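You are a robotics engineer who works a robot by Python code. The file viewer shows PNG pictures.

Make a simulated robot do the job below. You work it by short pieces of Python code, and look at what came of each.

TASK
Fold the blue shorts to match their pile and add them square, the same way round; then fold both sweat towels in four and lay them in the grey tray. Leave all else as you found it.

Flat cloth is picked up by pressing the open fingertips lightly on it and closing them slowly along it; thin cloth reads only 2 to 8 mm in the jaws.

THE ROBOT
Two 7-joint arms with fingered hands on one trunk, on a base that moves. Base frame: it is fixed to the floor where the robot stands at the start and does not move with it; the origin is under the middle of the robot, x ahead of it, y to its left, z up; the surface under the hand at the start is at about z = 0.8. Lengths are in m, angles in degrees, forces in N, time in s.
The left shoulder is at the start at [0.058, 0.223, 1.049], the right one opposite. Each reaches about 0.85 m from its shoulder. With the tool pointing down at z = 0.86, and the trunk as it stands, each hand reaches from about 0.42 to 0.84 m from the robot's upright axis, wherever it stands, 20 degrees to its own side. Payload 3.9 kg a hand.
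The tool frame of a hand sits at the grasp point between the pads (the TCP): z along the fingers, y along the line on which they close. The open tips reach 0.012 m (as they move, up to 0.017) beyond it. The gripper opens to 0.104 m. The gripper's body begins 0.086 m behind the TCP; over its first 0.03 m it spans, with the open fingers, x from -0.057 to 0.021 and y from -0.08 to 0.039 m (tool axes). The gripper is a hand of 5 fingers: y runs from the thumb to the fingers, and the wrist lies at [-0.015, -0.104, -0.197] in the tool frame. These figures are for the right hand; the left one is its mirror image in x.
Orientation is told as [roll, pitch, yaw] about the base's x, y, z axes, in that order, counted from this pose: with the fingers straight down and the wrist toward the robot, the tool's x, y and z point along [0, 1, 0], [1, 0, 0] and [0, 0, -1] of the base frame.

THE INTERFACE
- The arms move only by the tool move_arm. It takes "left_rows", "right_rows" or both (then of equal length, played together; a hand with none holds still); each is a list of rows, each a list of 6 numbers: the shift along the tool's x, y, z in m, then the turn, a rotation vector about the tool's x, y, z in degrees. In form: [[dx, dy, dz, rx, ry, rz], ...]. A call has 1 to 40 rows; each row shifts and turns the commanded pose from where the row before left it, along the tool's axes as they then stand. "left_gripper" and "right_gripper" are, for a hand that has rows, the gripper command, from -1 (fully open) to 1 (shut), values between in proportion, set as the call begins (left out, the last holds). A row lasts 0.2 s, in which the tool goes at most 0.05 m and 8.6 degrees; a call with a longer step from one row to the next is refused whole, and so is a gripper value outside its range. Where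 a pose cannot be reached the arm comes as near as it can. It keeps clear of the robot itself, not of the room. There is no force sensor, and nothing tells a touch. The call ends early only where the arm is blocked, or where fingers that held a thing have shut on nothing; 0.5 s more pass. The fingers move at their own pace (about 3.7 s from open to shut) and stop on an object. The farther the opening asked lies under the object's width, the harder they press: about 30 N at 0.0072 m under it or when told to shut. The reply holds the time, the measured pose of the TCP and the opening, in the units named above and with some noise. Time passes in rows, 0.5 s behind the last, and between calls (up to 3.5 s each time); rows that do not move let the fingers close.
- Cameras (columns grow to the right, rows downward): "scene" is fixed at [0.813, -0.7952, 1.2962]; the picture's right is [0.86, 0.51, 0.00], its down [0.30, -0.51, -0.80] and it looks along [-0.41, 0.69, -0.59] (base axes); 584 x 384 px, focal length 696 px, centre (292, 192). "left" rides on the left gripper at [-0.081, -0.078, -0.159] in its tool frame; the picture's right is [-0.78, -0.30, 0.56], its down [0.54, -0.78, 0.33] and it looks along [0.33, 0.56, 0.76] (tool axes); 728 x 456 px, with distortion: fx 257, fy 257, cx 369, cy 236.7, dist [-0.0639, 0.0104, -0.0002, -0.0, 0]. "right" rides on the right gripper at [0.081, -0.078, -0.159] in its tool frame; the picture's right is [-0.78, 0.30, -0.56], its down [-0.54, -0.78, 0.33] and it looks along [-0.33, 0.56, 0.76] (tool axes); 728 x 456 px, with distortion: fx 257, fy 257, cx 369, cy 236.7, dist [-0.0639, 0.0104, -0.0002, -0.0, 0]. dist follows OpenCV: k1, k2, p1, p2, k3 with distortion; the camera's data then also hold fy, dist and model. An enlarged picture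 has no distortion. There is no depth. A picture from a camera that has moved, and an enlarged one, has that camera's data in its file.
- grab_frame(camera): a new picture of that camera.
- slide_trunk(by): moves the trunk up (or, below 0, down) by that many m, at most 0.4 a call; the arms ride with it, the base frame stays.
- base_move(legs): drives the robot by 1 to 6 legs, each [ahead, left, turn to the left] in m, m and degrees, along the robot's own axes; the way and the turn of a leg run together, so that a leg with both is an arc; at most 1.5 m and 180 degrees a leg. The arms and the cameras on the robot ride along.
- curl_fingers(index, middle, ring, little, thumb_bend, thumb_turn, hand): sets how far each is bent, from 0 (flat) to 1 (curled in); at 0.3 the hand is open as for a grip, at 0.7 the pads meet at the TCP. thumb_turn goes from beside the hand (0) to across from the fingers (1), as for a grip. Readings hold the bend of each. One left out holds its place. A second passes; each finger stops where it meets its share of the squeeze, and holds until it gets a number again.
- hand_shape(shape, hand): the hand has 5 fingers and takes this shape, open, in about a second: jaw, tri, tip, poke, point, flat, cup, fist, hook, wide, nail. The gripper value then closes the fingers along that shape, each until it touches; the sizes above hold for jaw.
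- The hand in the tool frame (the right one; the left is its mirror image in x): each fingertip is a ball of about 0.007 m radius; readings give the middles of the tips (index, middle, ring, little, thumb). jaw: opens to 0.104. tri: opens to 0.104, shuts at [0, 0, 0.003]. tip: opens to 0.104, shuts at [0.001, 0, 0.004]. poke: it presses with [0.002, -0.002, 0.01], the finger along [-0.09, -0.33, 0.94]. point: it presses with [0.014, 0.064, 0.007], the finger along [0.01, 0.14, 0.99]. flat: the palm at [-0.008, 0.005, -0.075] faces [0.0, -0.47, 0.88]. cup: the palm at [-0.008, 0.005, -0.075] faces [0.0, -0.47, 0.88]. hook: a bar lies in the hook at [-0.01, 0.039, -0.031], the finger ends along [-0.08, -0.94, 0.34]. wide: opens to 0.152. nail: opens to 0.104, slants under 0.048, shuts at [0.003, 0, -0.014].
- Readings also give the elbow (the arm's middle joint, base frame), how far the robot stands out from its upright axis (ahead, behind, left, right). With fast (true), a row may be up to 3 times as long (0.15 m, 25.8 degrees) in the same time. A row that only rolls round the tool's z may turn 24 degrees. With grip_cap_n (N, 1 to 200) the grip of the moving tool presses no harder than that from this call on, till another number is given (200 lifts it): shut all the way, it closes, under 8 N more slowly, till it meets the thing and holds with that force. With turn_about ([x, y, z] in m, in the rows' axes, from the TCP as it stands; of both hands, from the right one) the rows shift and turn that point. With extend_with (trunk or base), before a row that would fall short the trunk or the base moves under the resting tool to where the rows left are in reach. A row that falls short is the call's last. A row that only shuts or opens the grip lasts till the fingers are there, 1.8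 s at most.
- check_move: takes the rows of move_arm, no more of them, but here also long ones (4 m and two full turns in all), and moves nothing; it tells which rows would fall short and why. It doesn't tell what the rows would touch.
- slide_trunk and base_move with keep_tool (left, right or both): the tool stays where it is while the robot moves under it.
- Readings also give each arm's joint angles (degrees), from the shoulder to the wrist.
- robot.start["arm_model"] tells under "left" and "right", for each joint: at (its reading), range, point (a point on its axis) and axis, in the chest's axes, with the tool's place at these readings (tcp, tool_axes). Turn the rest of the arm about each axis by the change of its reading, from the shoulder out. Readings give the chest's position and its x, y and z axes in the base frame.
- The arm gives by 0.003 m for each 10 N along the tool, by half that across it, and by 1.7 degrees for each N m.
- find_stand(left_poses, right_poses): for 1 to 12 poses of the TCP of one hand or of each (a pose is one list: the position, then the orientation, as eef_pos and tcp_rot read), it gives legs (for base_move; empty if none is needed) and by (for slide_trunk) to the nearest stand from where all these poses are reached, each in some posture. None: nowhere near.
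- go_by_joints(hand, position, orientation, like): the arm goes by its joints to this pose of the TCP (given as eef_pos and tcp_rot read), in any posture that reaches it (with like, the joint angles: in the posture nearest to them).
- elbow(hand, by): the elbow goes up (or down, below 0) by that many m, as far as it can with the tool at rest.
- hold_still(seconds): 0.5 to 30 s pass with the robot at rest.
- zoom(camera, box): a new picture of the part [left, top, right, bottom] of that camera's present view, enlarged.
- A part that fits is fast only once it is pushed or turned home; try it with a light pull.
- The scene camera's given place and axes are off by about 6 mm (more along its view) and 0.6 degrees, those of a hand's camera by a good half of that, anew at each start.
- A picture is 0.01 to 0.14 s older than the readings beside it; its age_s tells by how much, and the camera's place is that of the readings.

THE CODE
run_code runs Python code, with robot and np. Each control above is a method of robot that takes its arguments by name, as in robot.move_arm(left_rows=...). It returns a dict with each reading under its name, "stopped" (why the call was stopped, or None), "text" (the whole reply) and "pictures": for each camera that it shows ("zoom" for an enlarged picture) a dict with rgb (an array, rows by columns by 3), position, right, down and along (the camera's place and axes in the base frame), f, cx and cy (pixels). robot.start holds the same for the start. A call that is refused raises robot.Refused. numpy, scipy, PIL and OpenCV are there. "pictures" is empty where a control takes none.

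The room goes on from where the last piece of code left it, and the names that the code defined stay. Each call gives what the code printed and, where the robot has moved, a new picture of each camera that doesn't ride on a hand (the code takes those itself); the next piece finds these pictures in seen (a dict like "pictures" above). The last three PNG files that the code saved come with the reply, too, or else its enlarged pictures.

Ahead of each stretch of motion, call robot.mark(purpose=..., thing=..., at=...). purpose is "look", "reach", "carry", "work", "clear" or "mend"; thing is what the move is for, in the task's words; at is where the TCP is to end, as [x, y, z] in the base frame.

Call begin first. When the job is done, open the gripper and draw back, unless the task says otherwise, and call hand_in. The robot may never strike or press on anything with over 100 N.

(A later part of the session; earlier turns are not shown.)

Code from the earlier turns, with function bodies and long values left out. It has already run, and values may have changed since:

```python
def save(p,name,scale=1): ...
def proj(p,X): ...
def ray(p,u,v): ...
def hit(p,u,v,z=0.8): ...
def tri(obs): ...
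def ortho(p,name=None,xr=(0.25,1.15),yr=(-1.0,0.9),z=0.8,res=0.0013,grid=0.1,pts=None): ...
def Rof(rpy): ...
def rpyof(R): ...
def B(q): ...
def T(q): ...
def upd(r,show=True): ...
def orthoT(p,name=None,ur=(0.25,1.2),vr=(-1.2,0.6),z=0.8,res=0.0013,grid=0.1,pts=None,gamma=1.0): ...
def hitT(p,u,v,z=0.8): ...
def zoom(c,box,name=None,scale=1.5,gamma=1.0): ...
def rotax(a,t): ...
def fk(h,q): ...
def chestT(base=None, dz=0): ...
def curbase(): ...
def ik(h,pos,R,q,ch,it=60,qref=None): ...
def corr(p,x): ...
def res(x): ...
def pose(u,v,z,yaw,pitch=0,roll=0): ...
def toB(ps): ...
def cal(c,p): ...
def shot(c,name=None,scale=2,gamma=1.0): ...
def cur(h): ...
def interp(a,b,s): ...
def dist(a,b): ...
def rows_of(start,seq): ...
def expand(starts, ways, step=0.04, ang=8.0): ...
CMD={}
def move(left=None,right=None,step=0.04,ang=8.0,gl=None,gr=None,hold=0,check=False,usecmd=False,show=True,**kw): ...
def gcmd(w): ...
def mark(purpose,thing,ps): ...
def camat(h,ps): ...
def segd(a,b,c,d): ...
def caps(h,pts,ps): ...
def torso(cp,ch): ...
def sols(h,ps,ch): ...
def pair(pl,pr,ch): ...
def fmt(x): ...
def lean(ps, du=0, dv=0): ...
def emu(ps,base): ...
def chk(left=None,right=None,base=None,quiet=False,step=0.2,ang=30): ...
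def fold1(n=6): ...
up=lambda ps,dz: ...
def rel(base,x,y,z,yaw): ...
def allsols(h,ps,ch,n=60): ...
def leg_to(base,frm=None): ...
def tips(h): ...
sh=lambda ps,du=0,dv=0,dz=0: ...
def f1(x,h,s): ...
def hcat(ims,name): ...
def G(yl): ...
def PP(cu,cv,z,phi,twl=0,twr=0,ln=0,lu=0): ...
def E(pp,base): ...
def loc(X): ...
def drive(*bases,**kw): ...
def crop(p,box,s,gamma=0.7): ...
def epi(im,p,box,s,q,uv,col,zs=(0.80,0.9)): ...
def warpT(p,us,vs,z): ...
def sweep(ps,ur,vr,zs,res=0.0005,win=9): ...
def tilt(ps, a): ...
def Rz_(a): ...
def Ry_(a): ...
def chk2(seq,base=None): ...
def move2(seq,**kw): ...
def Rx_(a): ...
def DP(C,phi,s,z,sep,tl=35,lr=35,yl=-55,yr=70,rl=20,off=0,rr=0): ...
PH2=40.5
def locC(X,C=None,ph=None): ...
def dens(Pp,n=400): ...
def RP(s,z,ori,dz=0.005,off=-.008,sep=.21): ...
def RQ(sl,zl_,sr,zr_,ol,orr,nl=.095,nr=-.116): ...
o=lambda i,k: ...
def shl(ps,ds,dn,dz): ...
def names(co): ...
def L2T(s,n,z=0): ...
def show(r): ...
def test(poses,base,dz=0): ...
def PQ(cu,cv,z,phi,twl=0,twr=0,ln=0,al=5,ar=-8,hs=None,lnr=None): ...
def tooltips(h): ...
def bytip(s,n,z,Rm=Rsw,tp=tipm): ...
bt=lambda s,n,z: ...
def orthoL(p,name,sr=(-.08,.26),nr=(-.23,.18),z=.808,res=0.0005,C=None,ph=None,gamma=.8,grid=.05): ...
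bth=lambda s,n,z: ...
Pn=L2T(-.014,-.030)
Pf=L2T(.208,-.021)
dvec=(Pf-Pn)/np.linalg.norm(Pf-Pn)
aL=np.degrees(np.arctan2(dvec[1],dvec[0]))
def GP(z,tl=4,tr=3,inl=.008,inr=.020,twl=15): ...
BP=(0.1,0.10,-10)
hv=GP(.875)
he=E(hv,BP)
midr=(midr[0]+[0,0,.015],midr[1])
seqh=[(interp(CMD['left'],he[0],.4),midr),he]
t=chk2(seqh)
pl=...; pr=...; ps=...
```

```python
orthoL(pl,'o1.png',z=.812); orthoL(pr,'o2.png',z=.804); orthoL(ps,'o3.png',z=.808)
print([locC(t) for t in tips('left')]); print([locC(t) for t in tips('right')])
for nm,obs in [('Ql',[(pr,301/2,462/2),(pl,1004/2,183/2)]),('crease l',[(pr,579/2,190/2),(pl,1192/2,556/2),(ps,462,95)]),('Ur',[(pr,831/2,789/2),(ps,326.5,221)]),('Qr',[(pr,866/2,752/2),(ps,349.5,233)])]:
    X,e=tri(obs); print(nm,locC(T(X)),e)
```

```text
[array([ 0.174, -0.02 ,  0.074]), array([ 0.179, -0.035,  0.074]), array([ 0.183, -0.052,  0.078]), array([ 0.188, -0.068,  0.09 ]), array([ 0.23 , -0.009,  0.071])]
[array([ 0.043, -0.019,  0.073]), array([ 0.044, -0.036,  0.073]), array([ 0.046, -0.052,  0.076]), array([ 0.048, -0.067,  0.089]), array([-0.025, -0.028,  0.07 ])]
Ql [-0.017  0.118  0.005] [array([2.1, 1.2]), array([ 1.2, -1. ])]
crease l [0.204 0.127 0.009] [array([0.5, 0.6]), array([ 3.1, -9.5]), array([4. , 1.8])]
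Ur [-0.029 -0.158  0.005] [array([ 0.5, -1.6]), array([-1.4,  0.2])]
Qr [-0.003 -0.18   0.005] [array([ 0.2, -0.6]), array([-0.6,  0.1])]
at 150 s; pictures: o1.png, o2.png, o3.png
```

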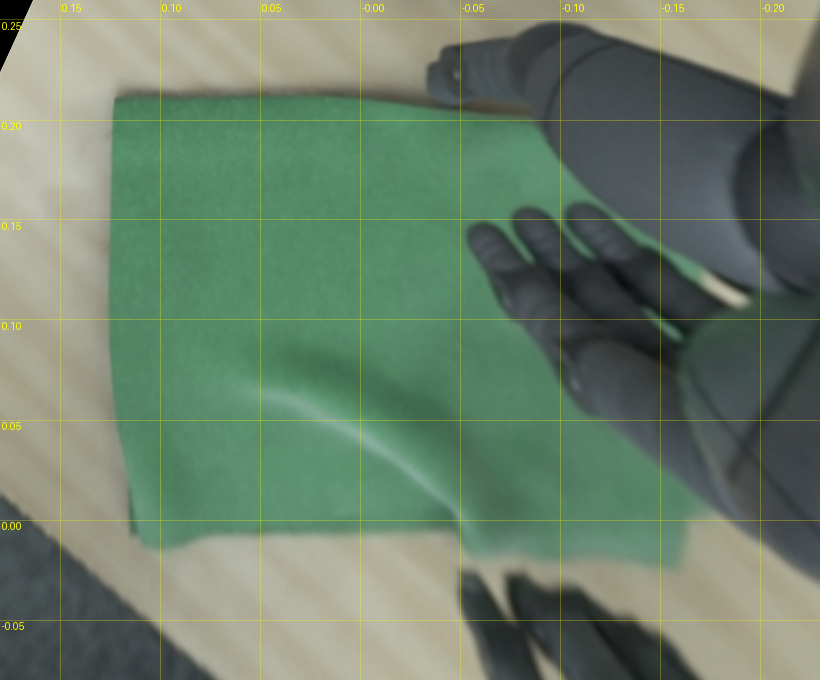

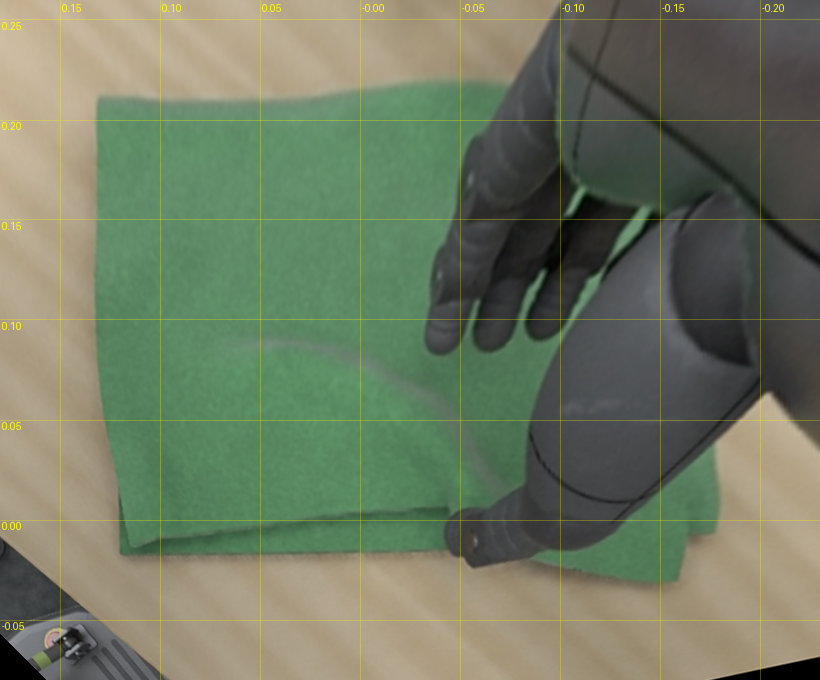

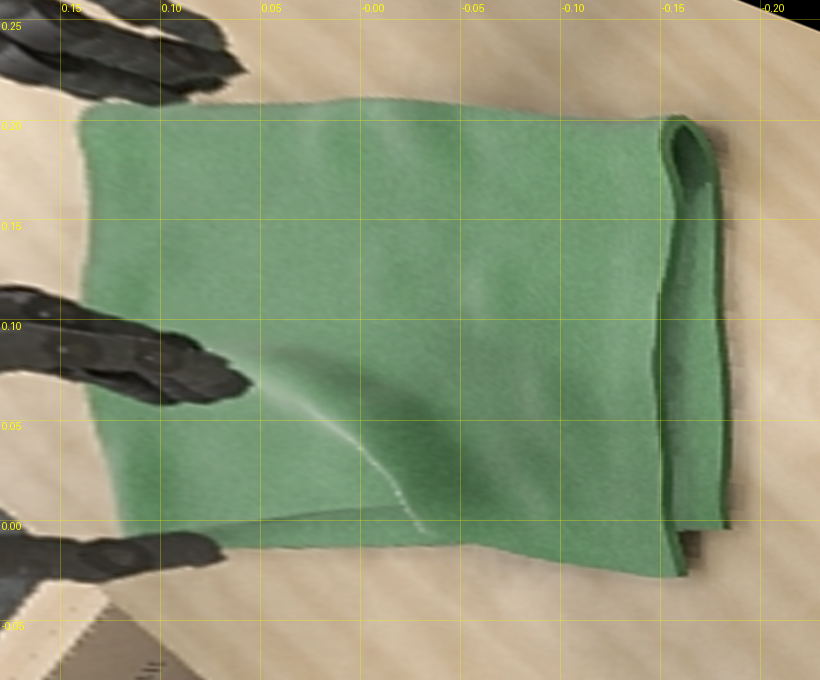

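```python
def gpose(P2,yaw,z,tl): return tilt(pose(P2[0],P2[1],z,yaw),tl)
yR=PH2+2.5; yL=yR-180+14
dR=np.array([np.cos(np.radians(yR)),np.sin(np.radians(yR))]); dL=np.array([np.cos(np.radians(yL)),np.sin(np.radians(yL))])
gR0=L2T(.008,-.029)[:2]; gL0=L2T(.1925,-.0175)[:2]
dn=[(gpose(gL0,yL,.835,9),gpose(gR0,yR,.835,8)),(gpose(gL0,yL,.8145,9),gpose(gR0,yR,.8145,8))]
print(chk2(dn))
mark('reach','green sweat towel: middle of both sides for the second fold',dn[-1][1])
move2(dn,step=[.022,.008],usecmd=False)
print([locC(t) for t in tips('left')]); print([locC(t) for t in tips('right')])
zr=cal('right',zoom('right',[260,180,480,400],'zr.png',scale=2,gamma=0.7))
zl=cal('left',zoom('left',[260,180,480,400],'zl.png',scale=2,gamma=0.7))
zs=cal('scene',zoom('scene',[300,60,540,240],'zs.png',scale=2,gamma=0.8))
```

```text
every row is in reach
t 151.3 stopped None base [0.1102, 0.0851, -17.4] trunk [-0.173, 0.218]
  left T [0.6303 0.0906 0.8161] [   0.3   -8.7 -122.9] w 0.0408 q [86.3, 30.9, -76.1, 71.7, 121.1, -80.3, -76.8] elb [0.5  0.41 0.99]
  right T [ 0.4971 -0.0381  0.8165] [ 0.1 -7.9 43.1] w 0.0535 q [66.7, 49.5, -63.6, 131.2, 56.8, -61.9, 24.3] elb [ 0.27 -0.4   0.93]
   err left [-0.4 -0.1  1.6] mm 0.4 deg
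   err right [-0.8 -0.3  2. ] mm 0.2 deg
[array([ 0.163, -0.02 ,  0.017]), array([ 0.168, -0.036,  0.016]), array([ 0.172, -0.052,  0.021]), array([ 0.178, -0.067,  0.033]), array([ 0.219, -0.01 ,  0.009])]
[array([ 0.041, -0.021,  0.018]), array([ 0.042, -0.038,  0.018]), array([ 0.043, -0.055,  0.021]), array([ 0.044, -0.07 ,  0.034]), array([-0.027, -0.03 ,  0.009])]
at 151 s; pictures: scene, zr.png, zl.png, zs.png
```

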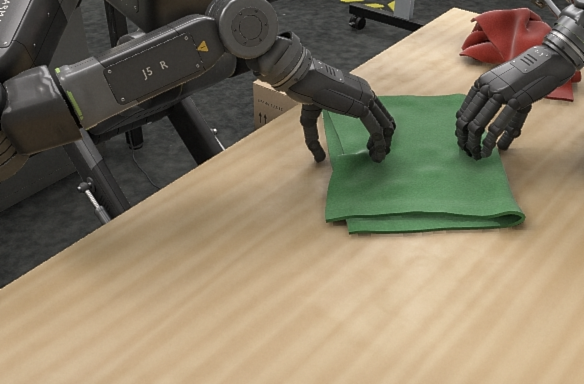

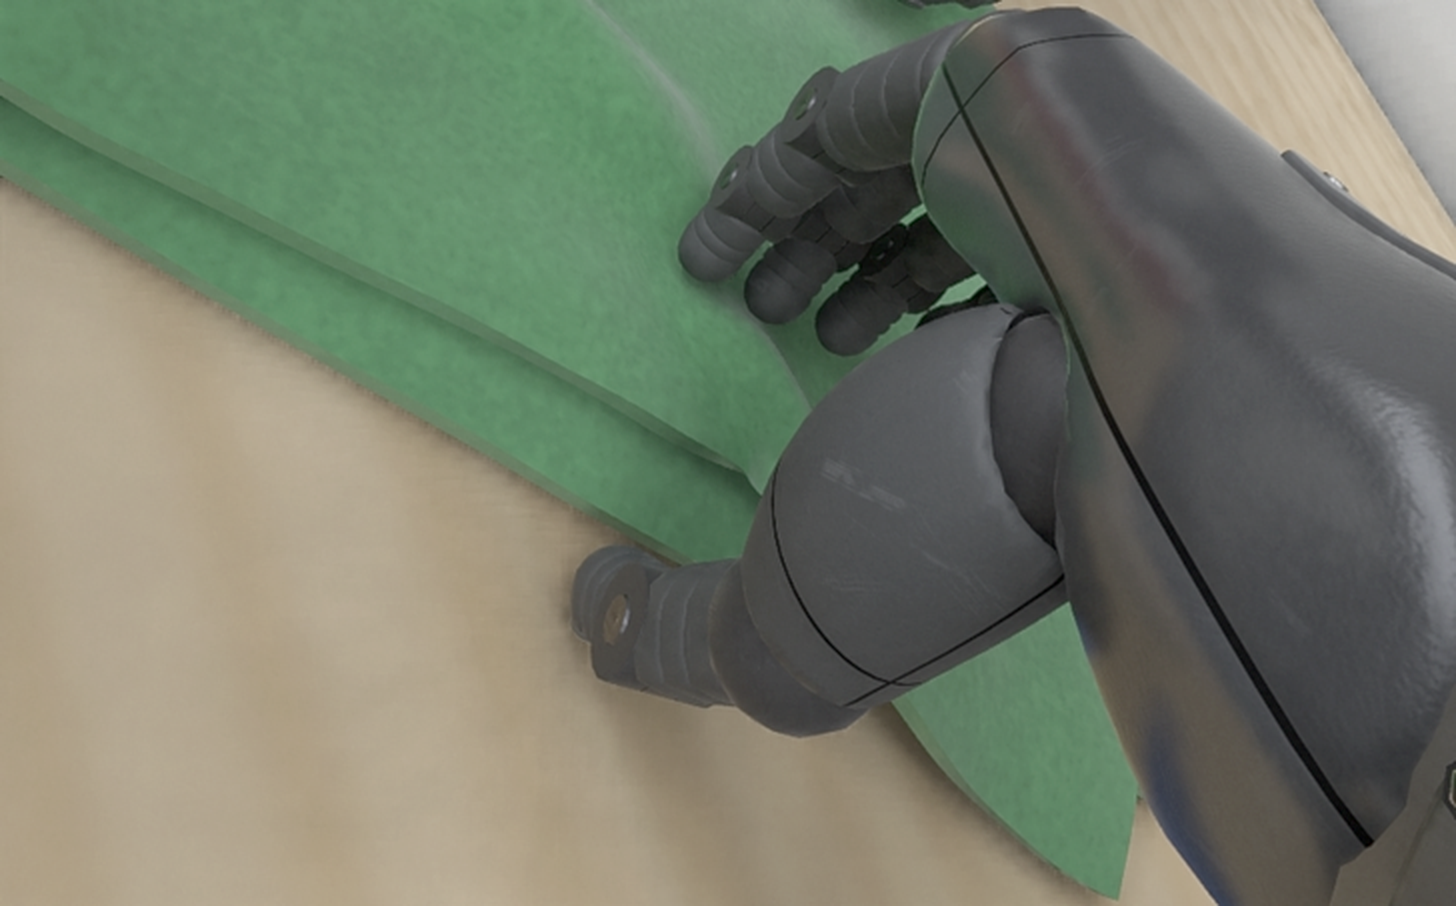

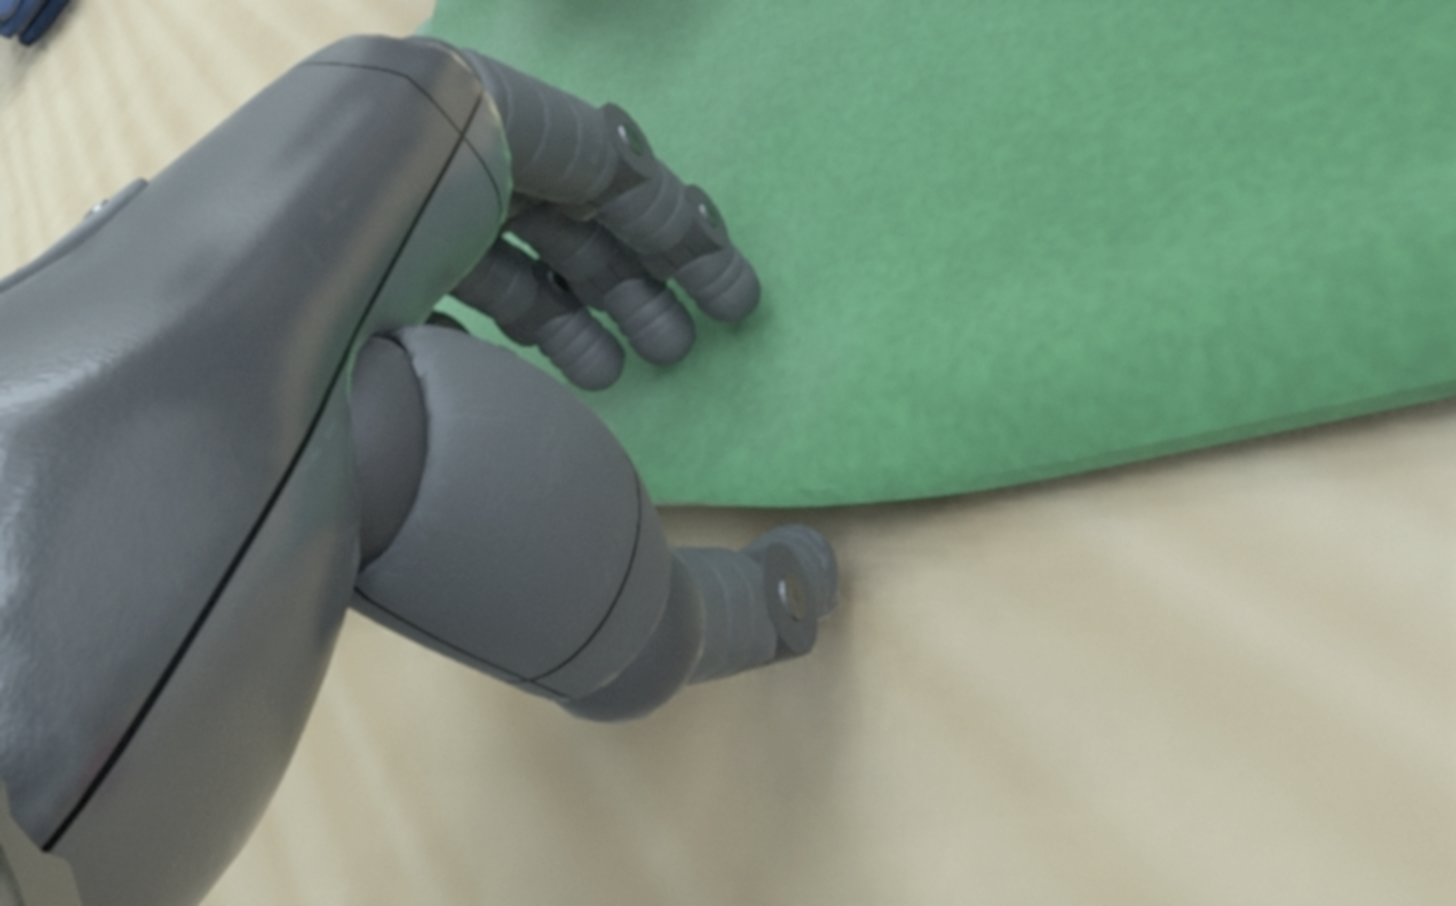

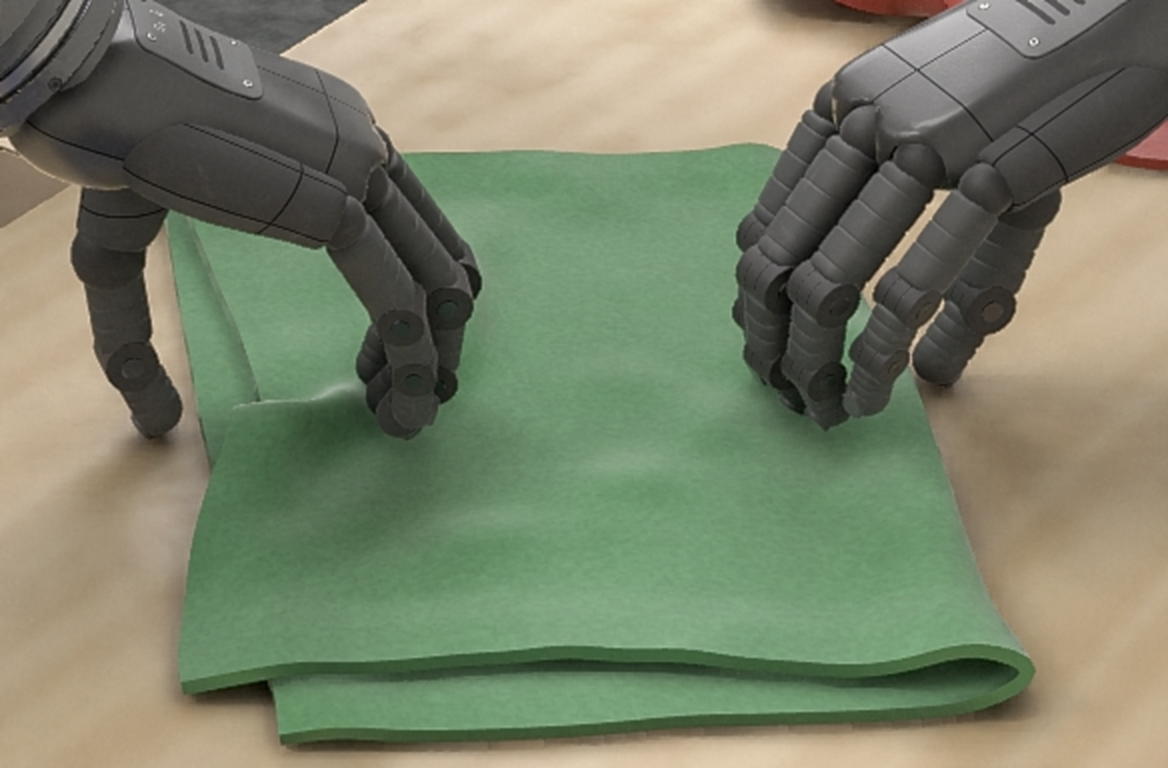

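```python
def pinchpath(P0,d,yaw,inward,nclose,t0,t1,z0,z1,n):
    out=[]
    for i in range(1,n+1):
        f=min(1,i/nclose); out.append(gpose(P0+d*inward*f,yaw,z0+(z1-z0)*f,t0+(t1-t0)*f))
    return out
n=10
Lp=pinchpath(gL0,dL,yL,.014,7.5,6,11,.8110,.8105,n); Rp=pinchpath(gR0,dR,yR,.026,9.6,5,10,.8122,.8118,n)
mark('reach','green sweat towel: pinch both layers',Rp[-1])
move(Lp,Rp,step=.02,ang=8,gl=1,gr=1,hold=2,usecmd=True)
print([locC(t) for t in tips('left')]); print([locC(t) for t in tips('right')])
zs=cal('scene',zoom('scene',[300,60,540,240],'zs0.png',scale=2,gamma=0.8))
zr=cal('right',zoom('right',[260,180,480,400],'zr.png',scale=2,gamma=0.7))
zl=cal('left',zoom('left',[260,180,480,400],'zl.png',scale=2,gamma=0.7))
```

```text
t 154.1 stopped None base [0.1102, 0.0851, -17.4] trunk [-0.173, 0.218]
  left T [0.6221 0.0786 0.8152] [ 1.000e-01 -1.120e+01 -1.232e+02] w 0.0 q [85.9, 30.1, -76.7, 71.5, 123.4, -79.2, -77.5] elb [0.5  0.41 0.98]
  right T [ 0.518  -0.0202  0.8171] [ -0.3 -10.4  43.1] w 0.0 q [66.5, 45.5, -63.8, 127.8, 53.8, -60.6, 24.4] elb [ 0.28 -0.38  0.92]
   err left [-1.  -0.4  4.7] mm 0.3 deg
   err right [ 1.  -0.1  5.3] mm 0.5 deg
[array([ 0.172, -0.015,  0.012]), array([ 0.177, -0.036,  0.013]), array([ 0.188, -0.046,  0.015]), array([ 0.19 , -0.062,  0.027]), array([ 0.188, -0.023,  0.011])]
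[array([ 0.037, -0.021,  0.014]), array([ 0.04 , -0.035,  0.013]), array([ 0.036, -0.056,  0.016]), array([ 0.036, -0.071,  0.029]), array([ 0.02 , -0.029,  0.012])]
at 154 s; pictures: scene, zs0.png, zr.png, zl.png
```

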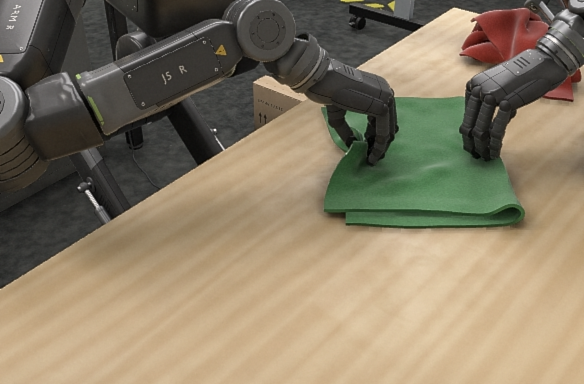

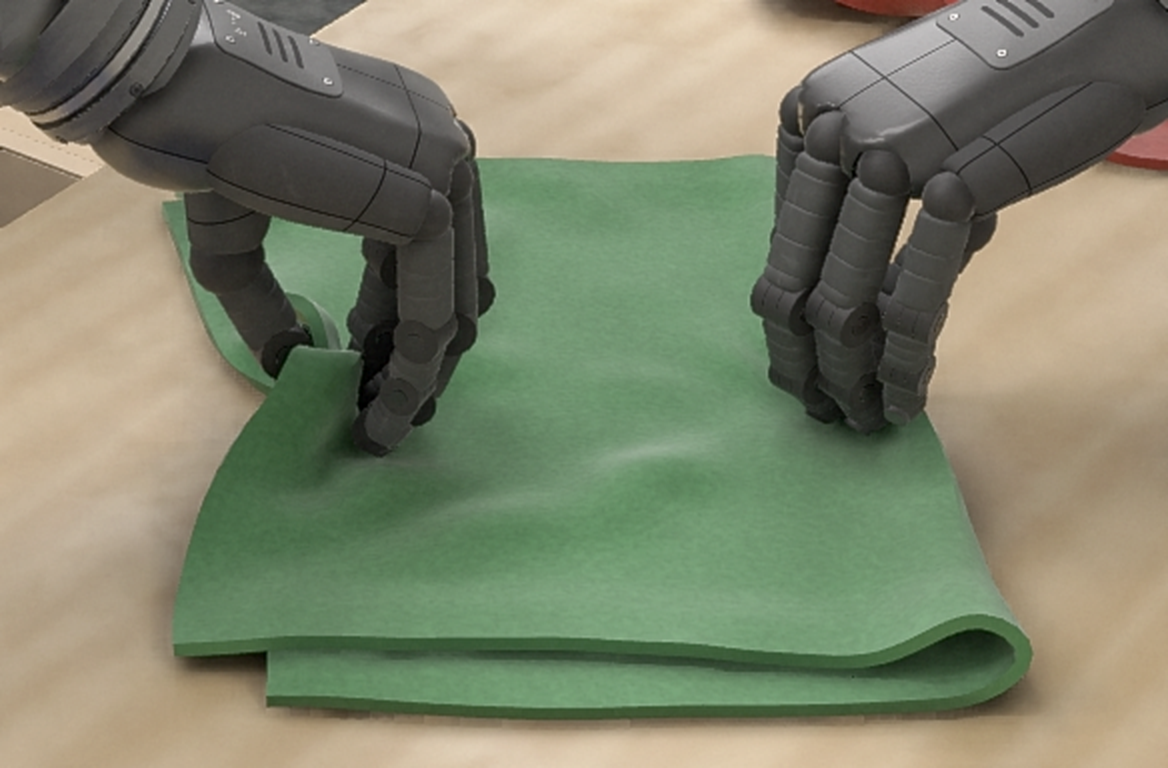

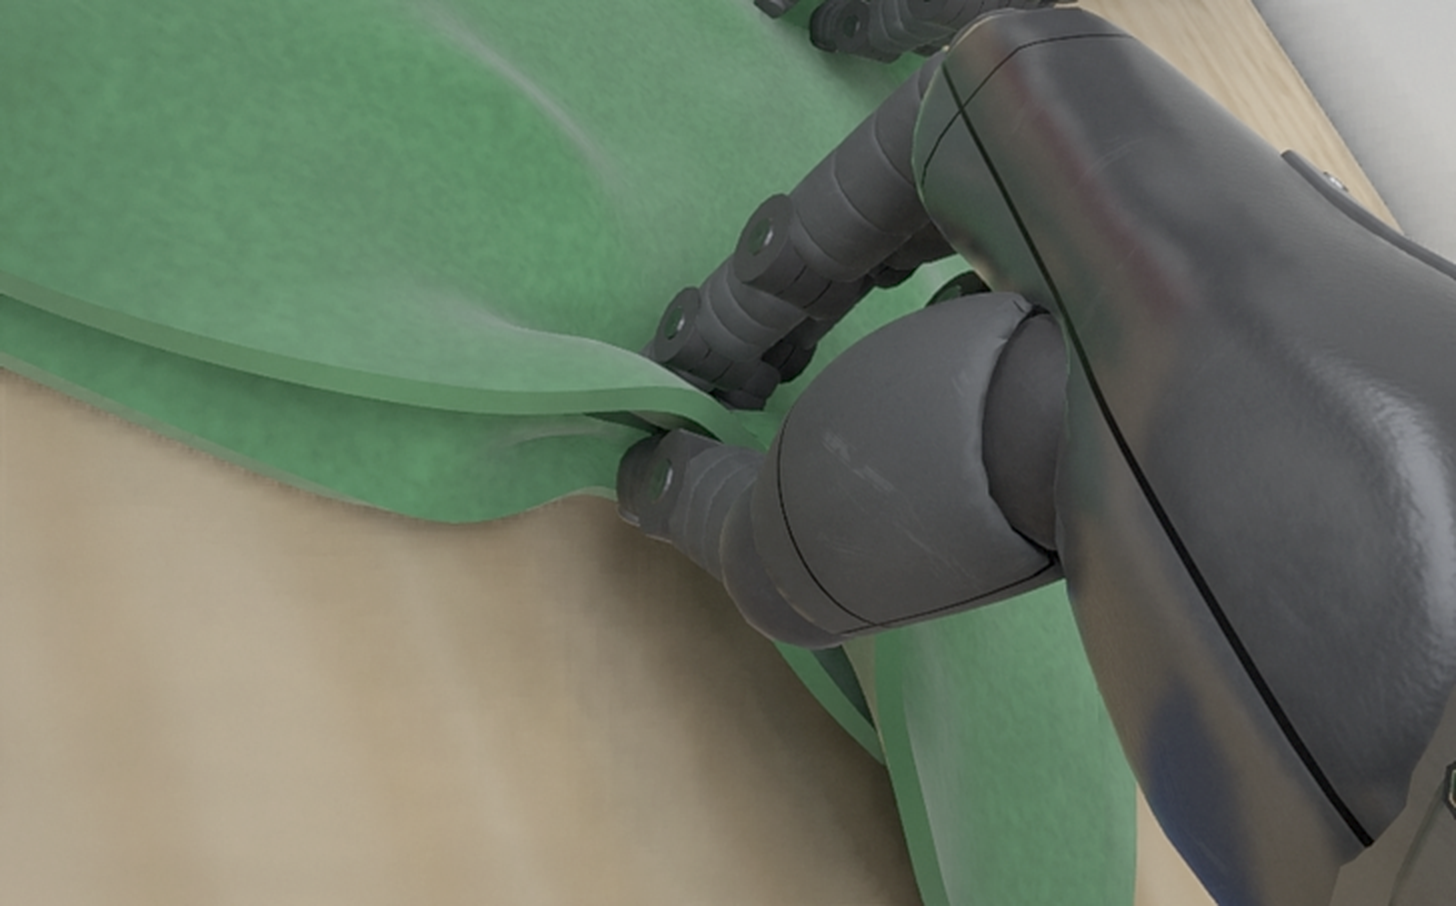

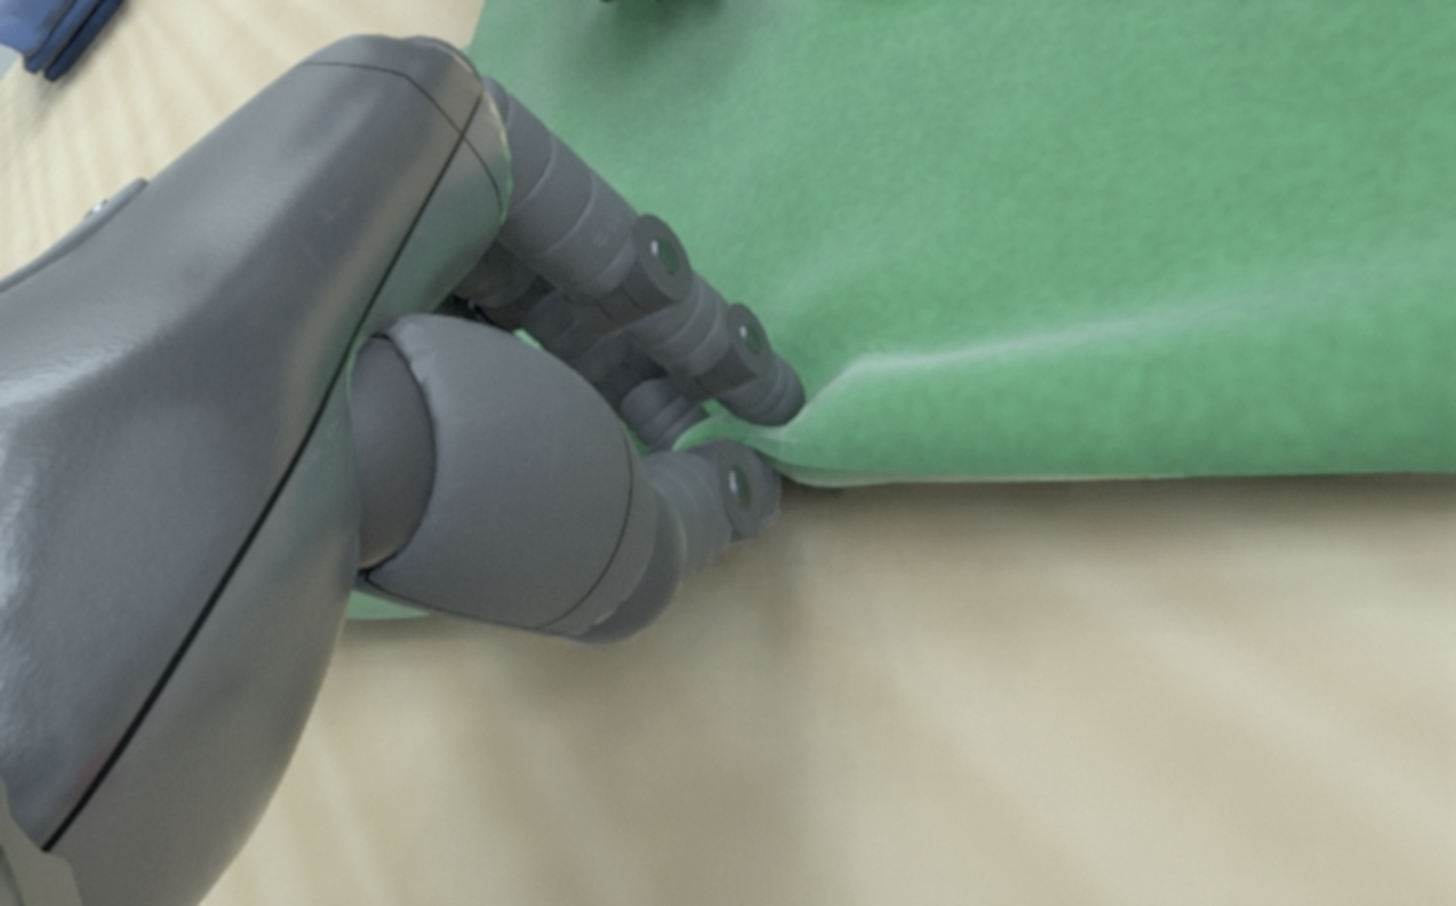

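```python
Lg,Rg=CMD['left'],CMD['right']
mark('work','green sweat towel: second fold',up(Rg,.065))
move([up(Lg,.015),up(Lg,.063)],[up(Rg,.015),up(Rg,.064)],step=[.008,.016],usecmd=True)
zs=cal('scene',zoom('scene',[300,40,540,220],'zs0.png',scale=2,gamma=0.8))
pr=shot('right','r.png',gamma=.8); pl=shot('left','l.png',gamma=.8)
```

```text
t 156.1 stopped None base [0.1102, 0.085, -17.4] trunk [-0.173, 0.218]
  left T [0.6227 0.0792 0.8739] [-1.00e-01 -1.10e+01 -1.23e+02] w 0.0 q [91.7, 30.8, -75.5, 73.3, 125.8, -82.3, -72.2] elb [0.5  0.41 1.01]
  right T [ 0.5169 -0.0197  0.8766] [  0.  -10.   43.1] w 0.0 q [74.2, 44.3, -59.5, 129.3, 62.6, -67.7, 26.3] elb [ 0.3  -0.38  0.95]
   err left [-0.4  0.3  0.4] mm 0.1 deg
   err right [-0.   0.4  0.8] mm 0.1 deg
at 156 s; pictures: scene, zs0.png, r.png, l.png
```

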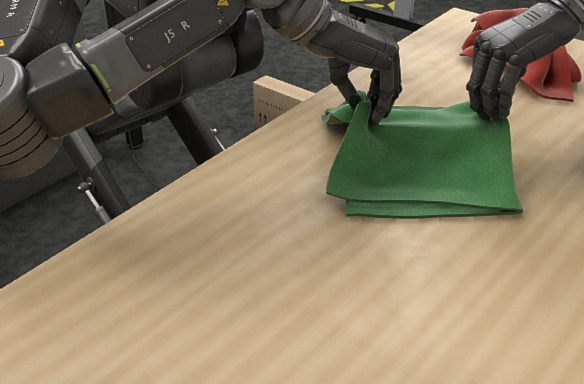

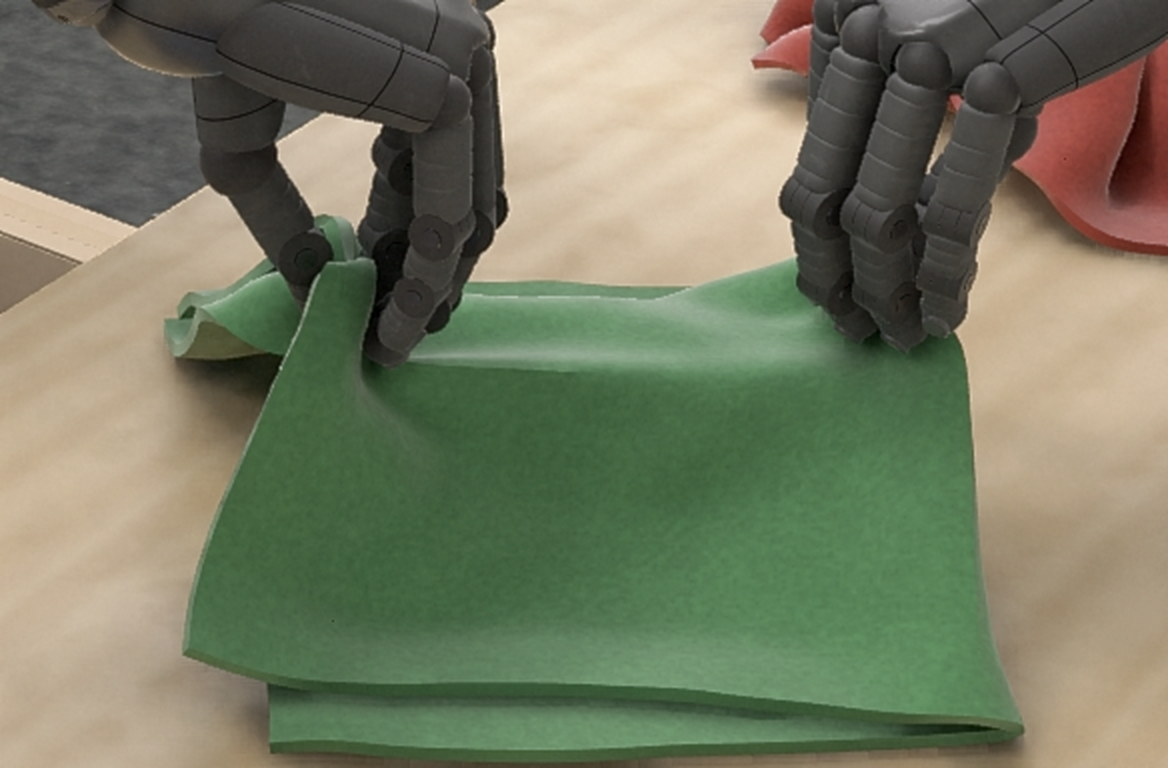

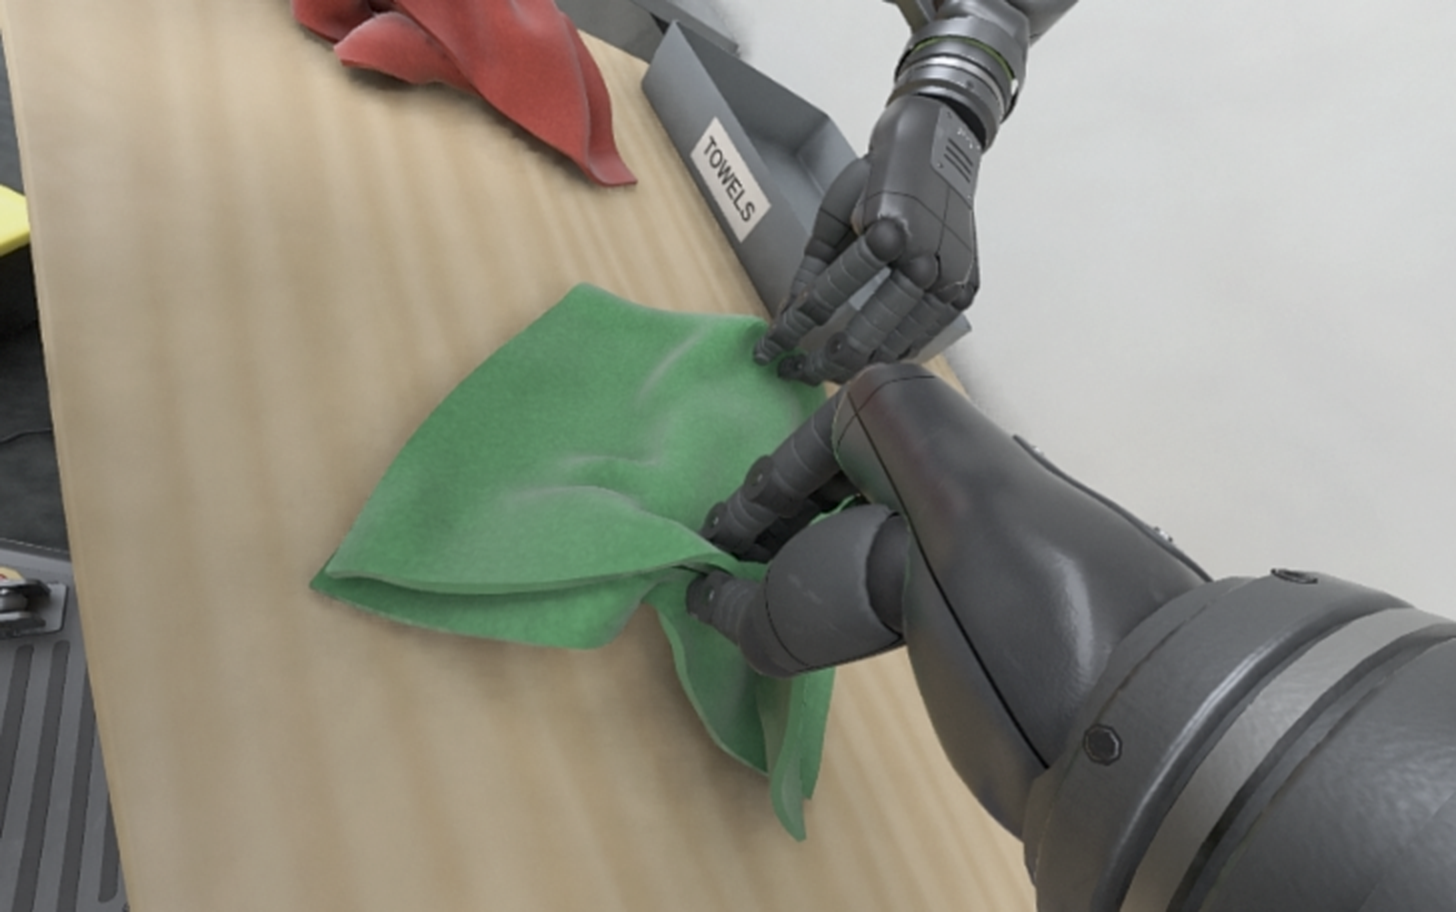

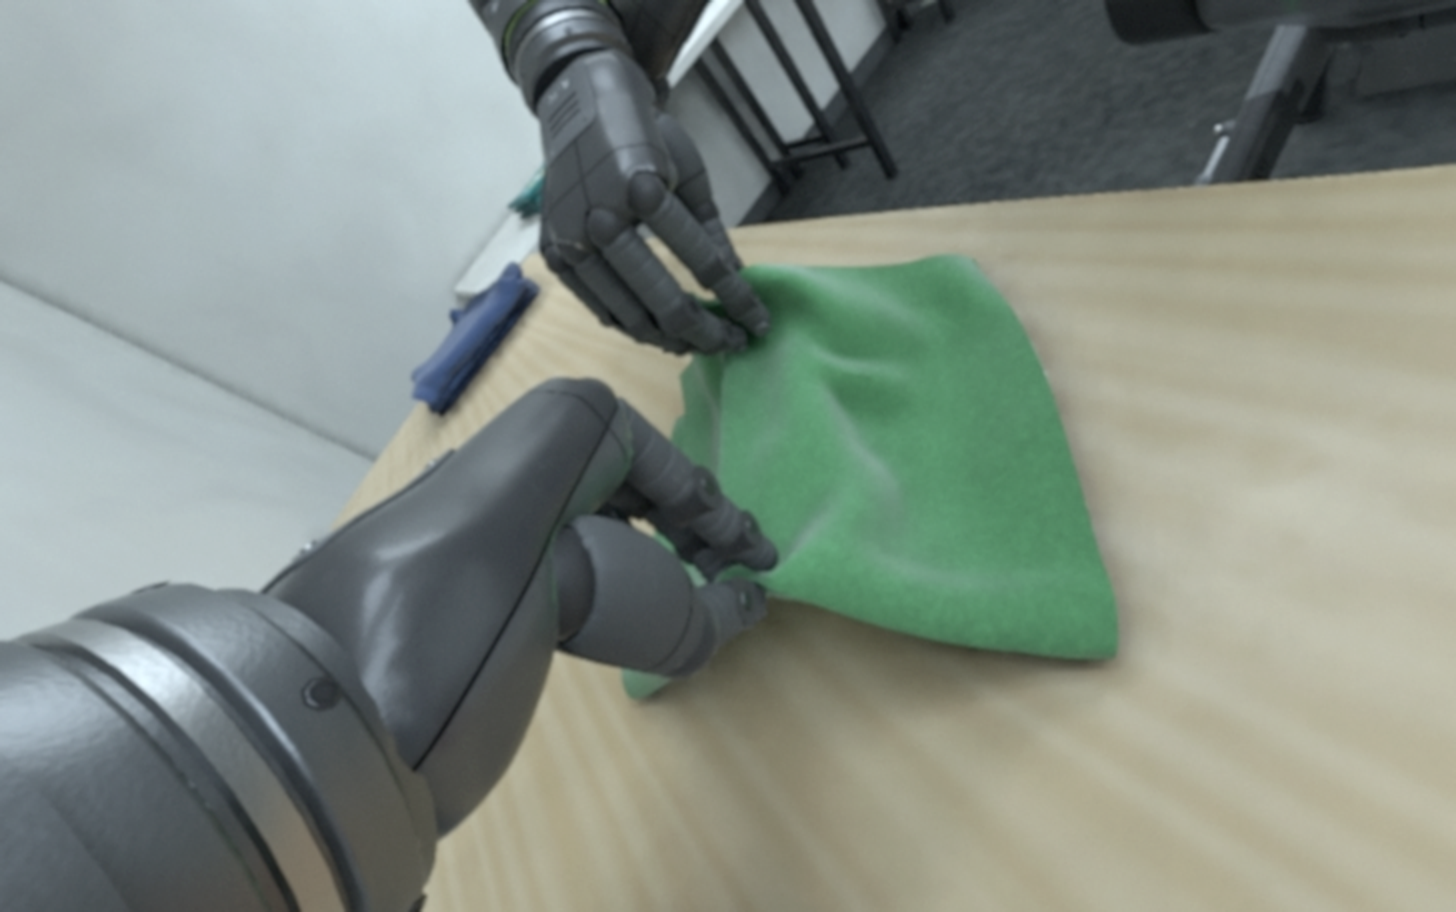

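```python
a,b=CMD['left'][0],CMD['right'][0]; HS=np.linalg.norm((a-b)[:2])/2; cc=(a+b)/2; ph0=np.degrees(np.arctan2(*(a-b)[[1,0]]))-90; print(HS,cc,ph0)
def GQ(cu,cv,z,phi,ln=0,al=8,ar=-9,twl=14,twr=0): return PQ(cu,cv,z,phi,twl,twr,ln,al,ar)
BT=(0.2,0.17,5)
hov=GQ(.865,.30,1.06,0,18)
lift=[GQ(cc[0]+.005,cc[1],.95,ph0+3,0,10,-10),GQ(cc[0]+.06,cc[1]+.01,1.02,ph0+15,6),E(hov,BT)]
print(chk2(lift))
for z,u,ln in [(1.06,.865,18),(1.0,.93,30),(.96,.95,30),(.95,.96,35),(.95,.97,40),(.90,.90,35),(.835,.82,30)]:
    p=GQ(u,.30,z,0,ln); print(z,u,ln,show(pair(p[0],p[1],chestT(BT))))
```

```text
0.0726209449227707 [0.57002549 0.02942301 0.87465   ] -46.97855142723021
every row is in reach
1.06 0.865 18 (np.float64(0.051), [108, 25, -63, 46, 110, -80, -64], [105, 10, -54, 48, 93, -78, -55])
1.0 0.93 30 (np.float64(0.051), [102, 22, -67, 39, 113, -66, -81], [99, 8, -55, 43, 89, -66, -70])
0.96 0.95 30 (np.float64(0.051), [101, 17, -67, 28, 115, -66, -90], [98, 5, -55, 34, 91, -63, -78])
0.95 0.96 35 (np.float64(0.051), [98, 19, -68, 32, 118, -60, -94], [95, 7, -56, 38, 89, -58, -80])
0.95 0.97 40 (np.float64(0.051), [97, 20, -69, 34, 120, -55, -98], [94, 8, -56, 40, 88, -54, -82])
0.9 0.9 35 (np.float64(0.051), [93, 36, -78, 64, 120, -45, -83], [85, 19, -61, 67, 82, -53, -62])
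0.835 0.82 30 (np.float64(0.051), [92, 47, -89, 84, 120, -35, -76], [77, 26, -65, 86, 75, -50, -47])
at 156 s; pictures: scene
```

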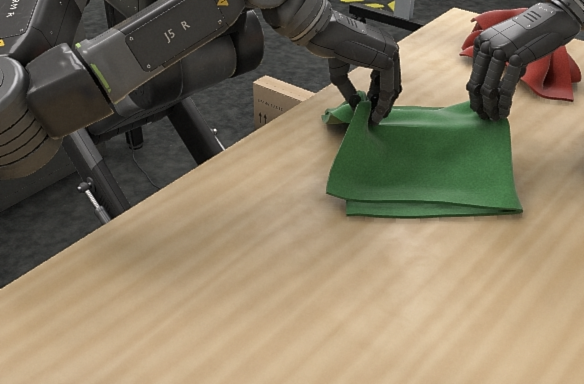

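```python
mark('carry','green sweat towel',hov[1])
move2(lift,step=[.022,.03,.04],ang=6,usecmd=True)
ps=shot('scene','s.png'); pr=shot('right','r.png',gamma=.8); pl=shot('left','l.png',gamma=.8)
```

```text
t 159.5 stopped None base [0.1102, 0.085, -17.4] trunk [-0.173, 0.218]
  left T [0.7929 0.1265 1.0607] [ 15.7 -11.8 -93.7] w 0.0 q [110.5, 26.6, -71.0, 45.9, 117.0, -77.6, -64.9] elb [0.51 0.39 1.11]
  right T [ 0.756  -0.0133  1.0604] [-18.2  -8.6  78.2] w 0.0 q [104.5, 9.4, -53.0, 48.1, 92.3, -78.8, -54.5] elb [ 0.43 -0.22  1.09]
   err left [0.4 0.2 0.7] mm 0.2 deg
   err right [0.4 0.9 0.4] mm 0.1 deg
at 161 s; pictures: scene, s.png, r.png, l.png
```

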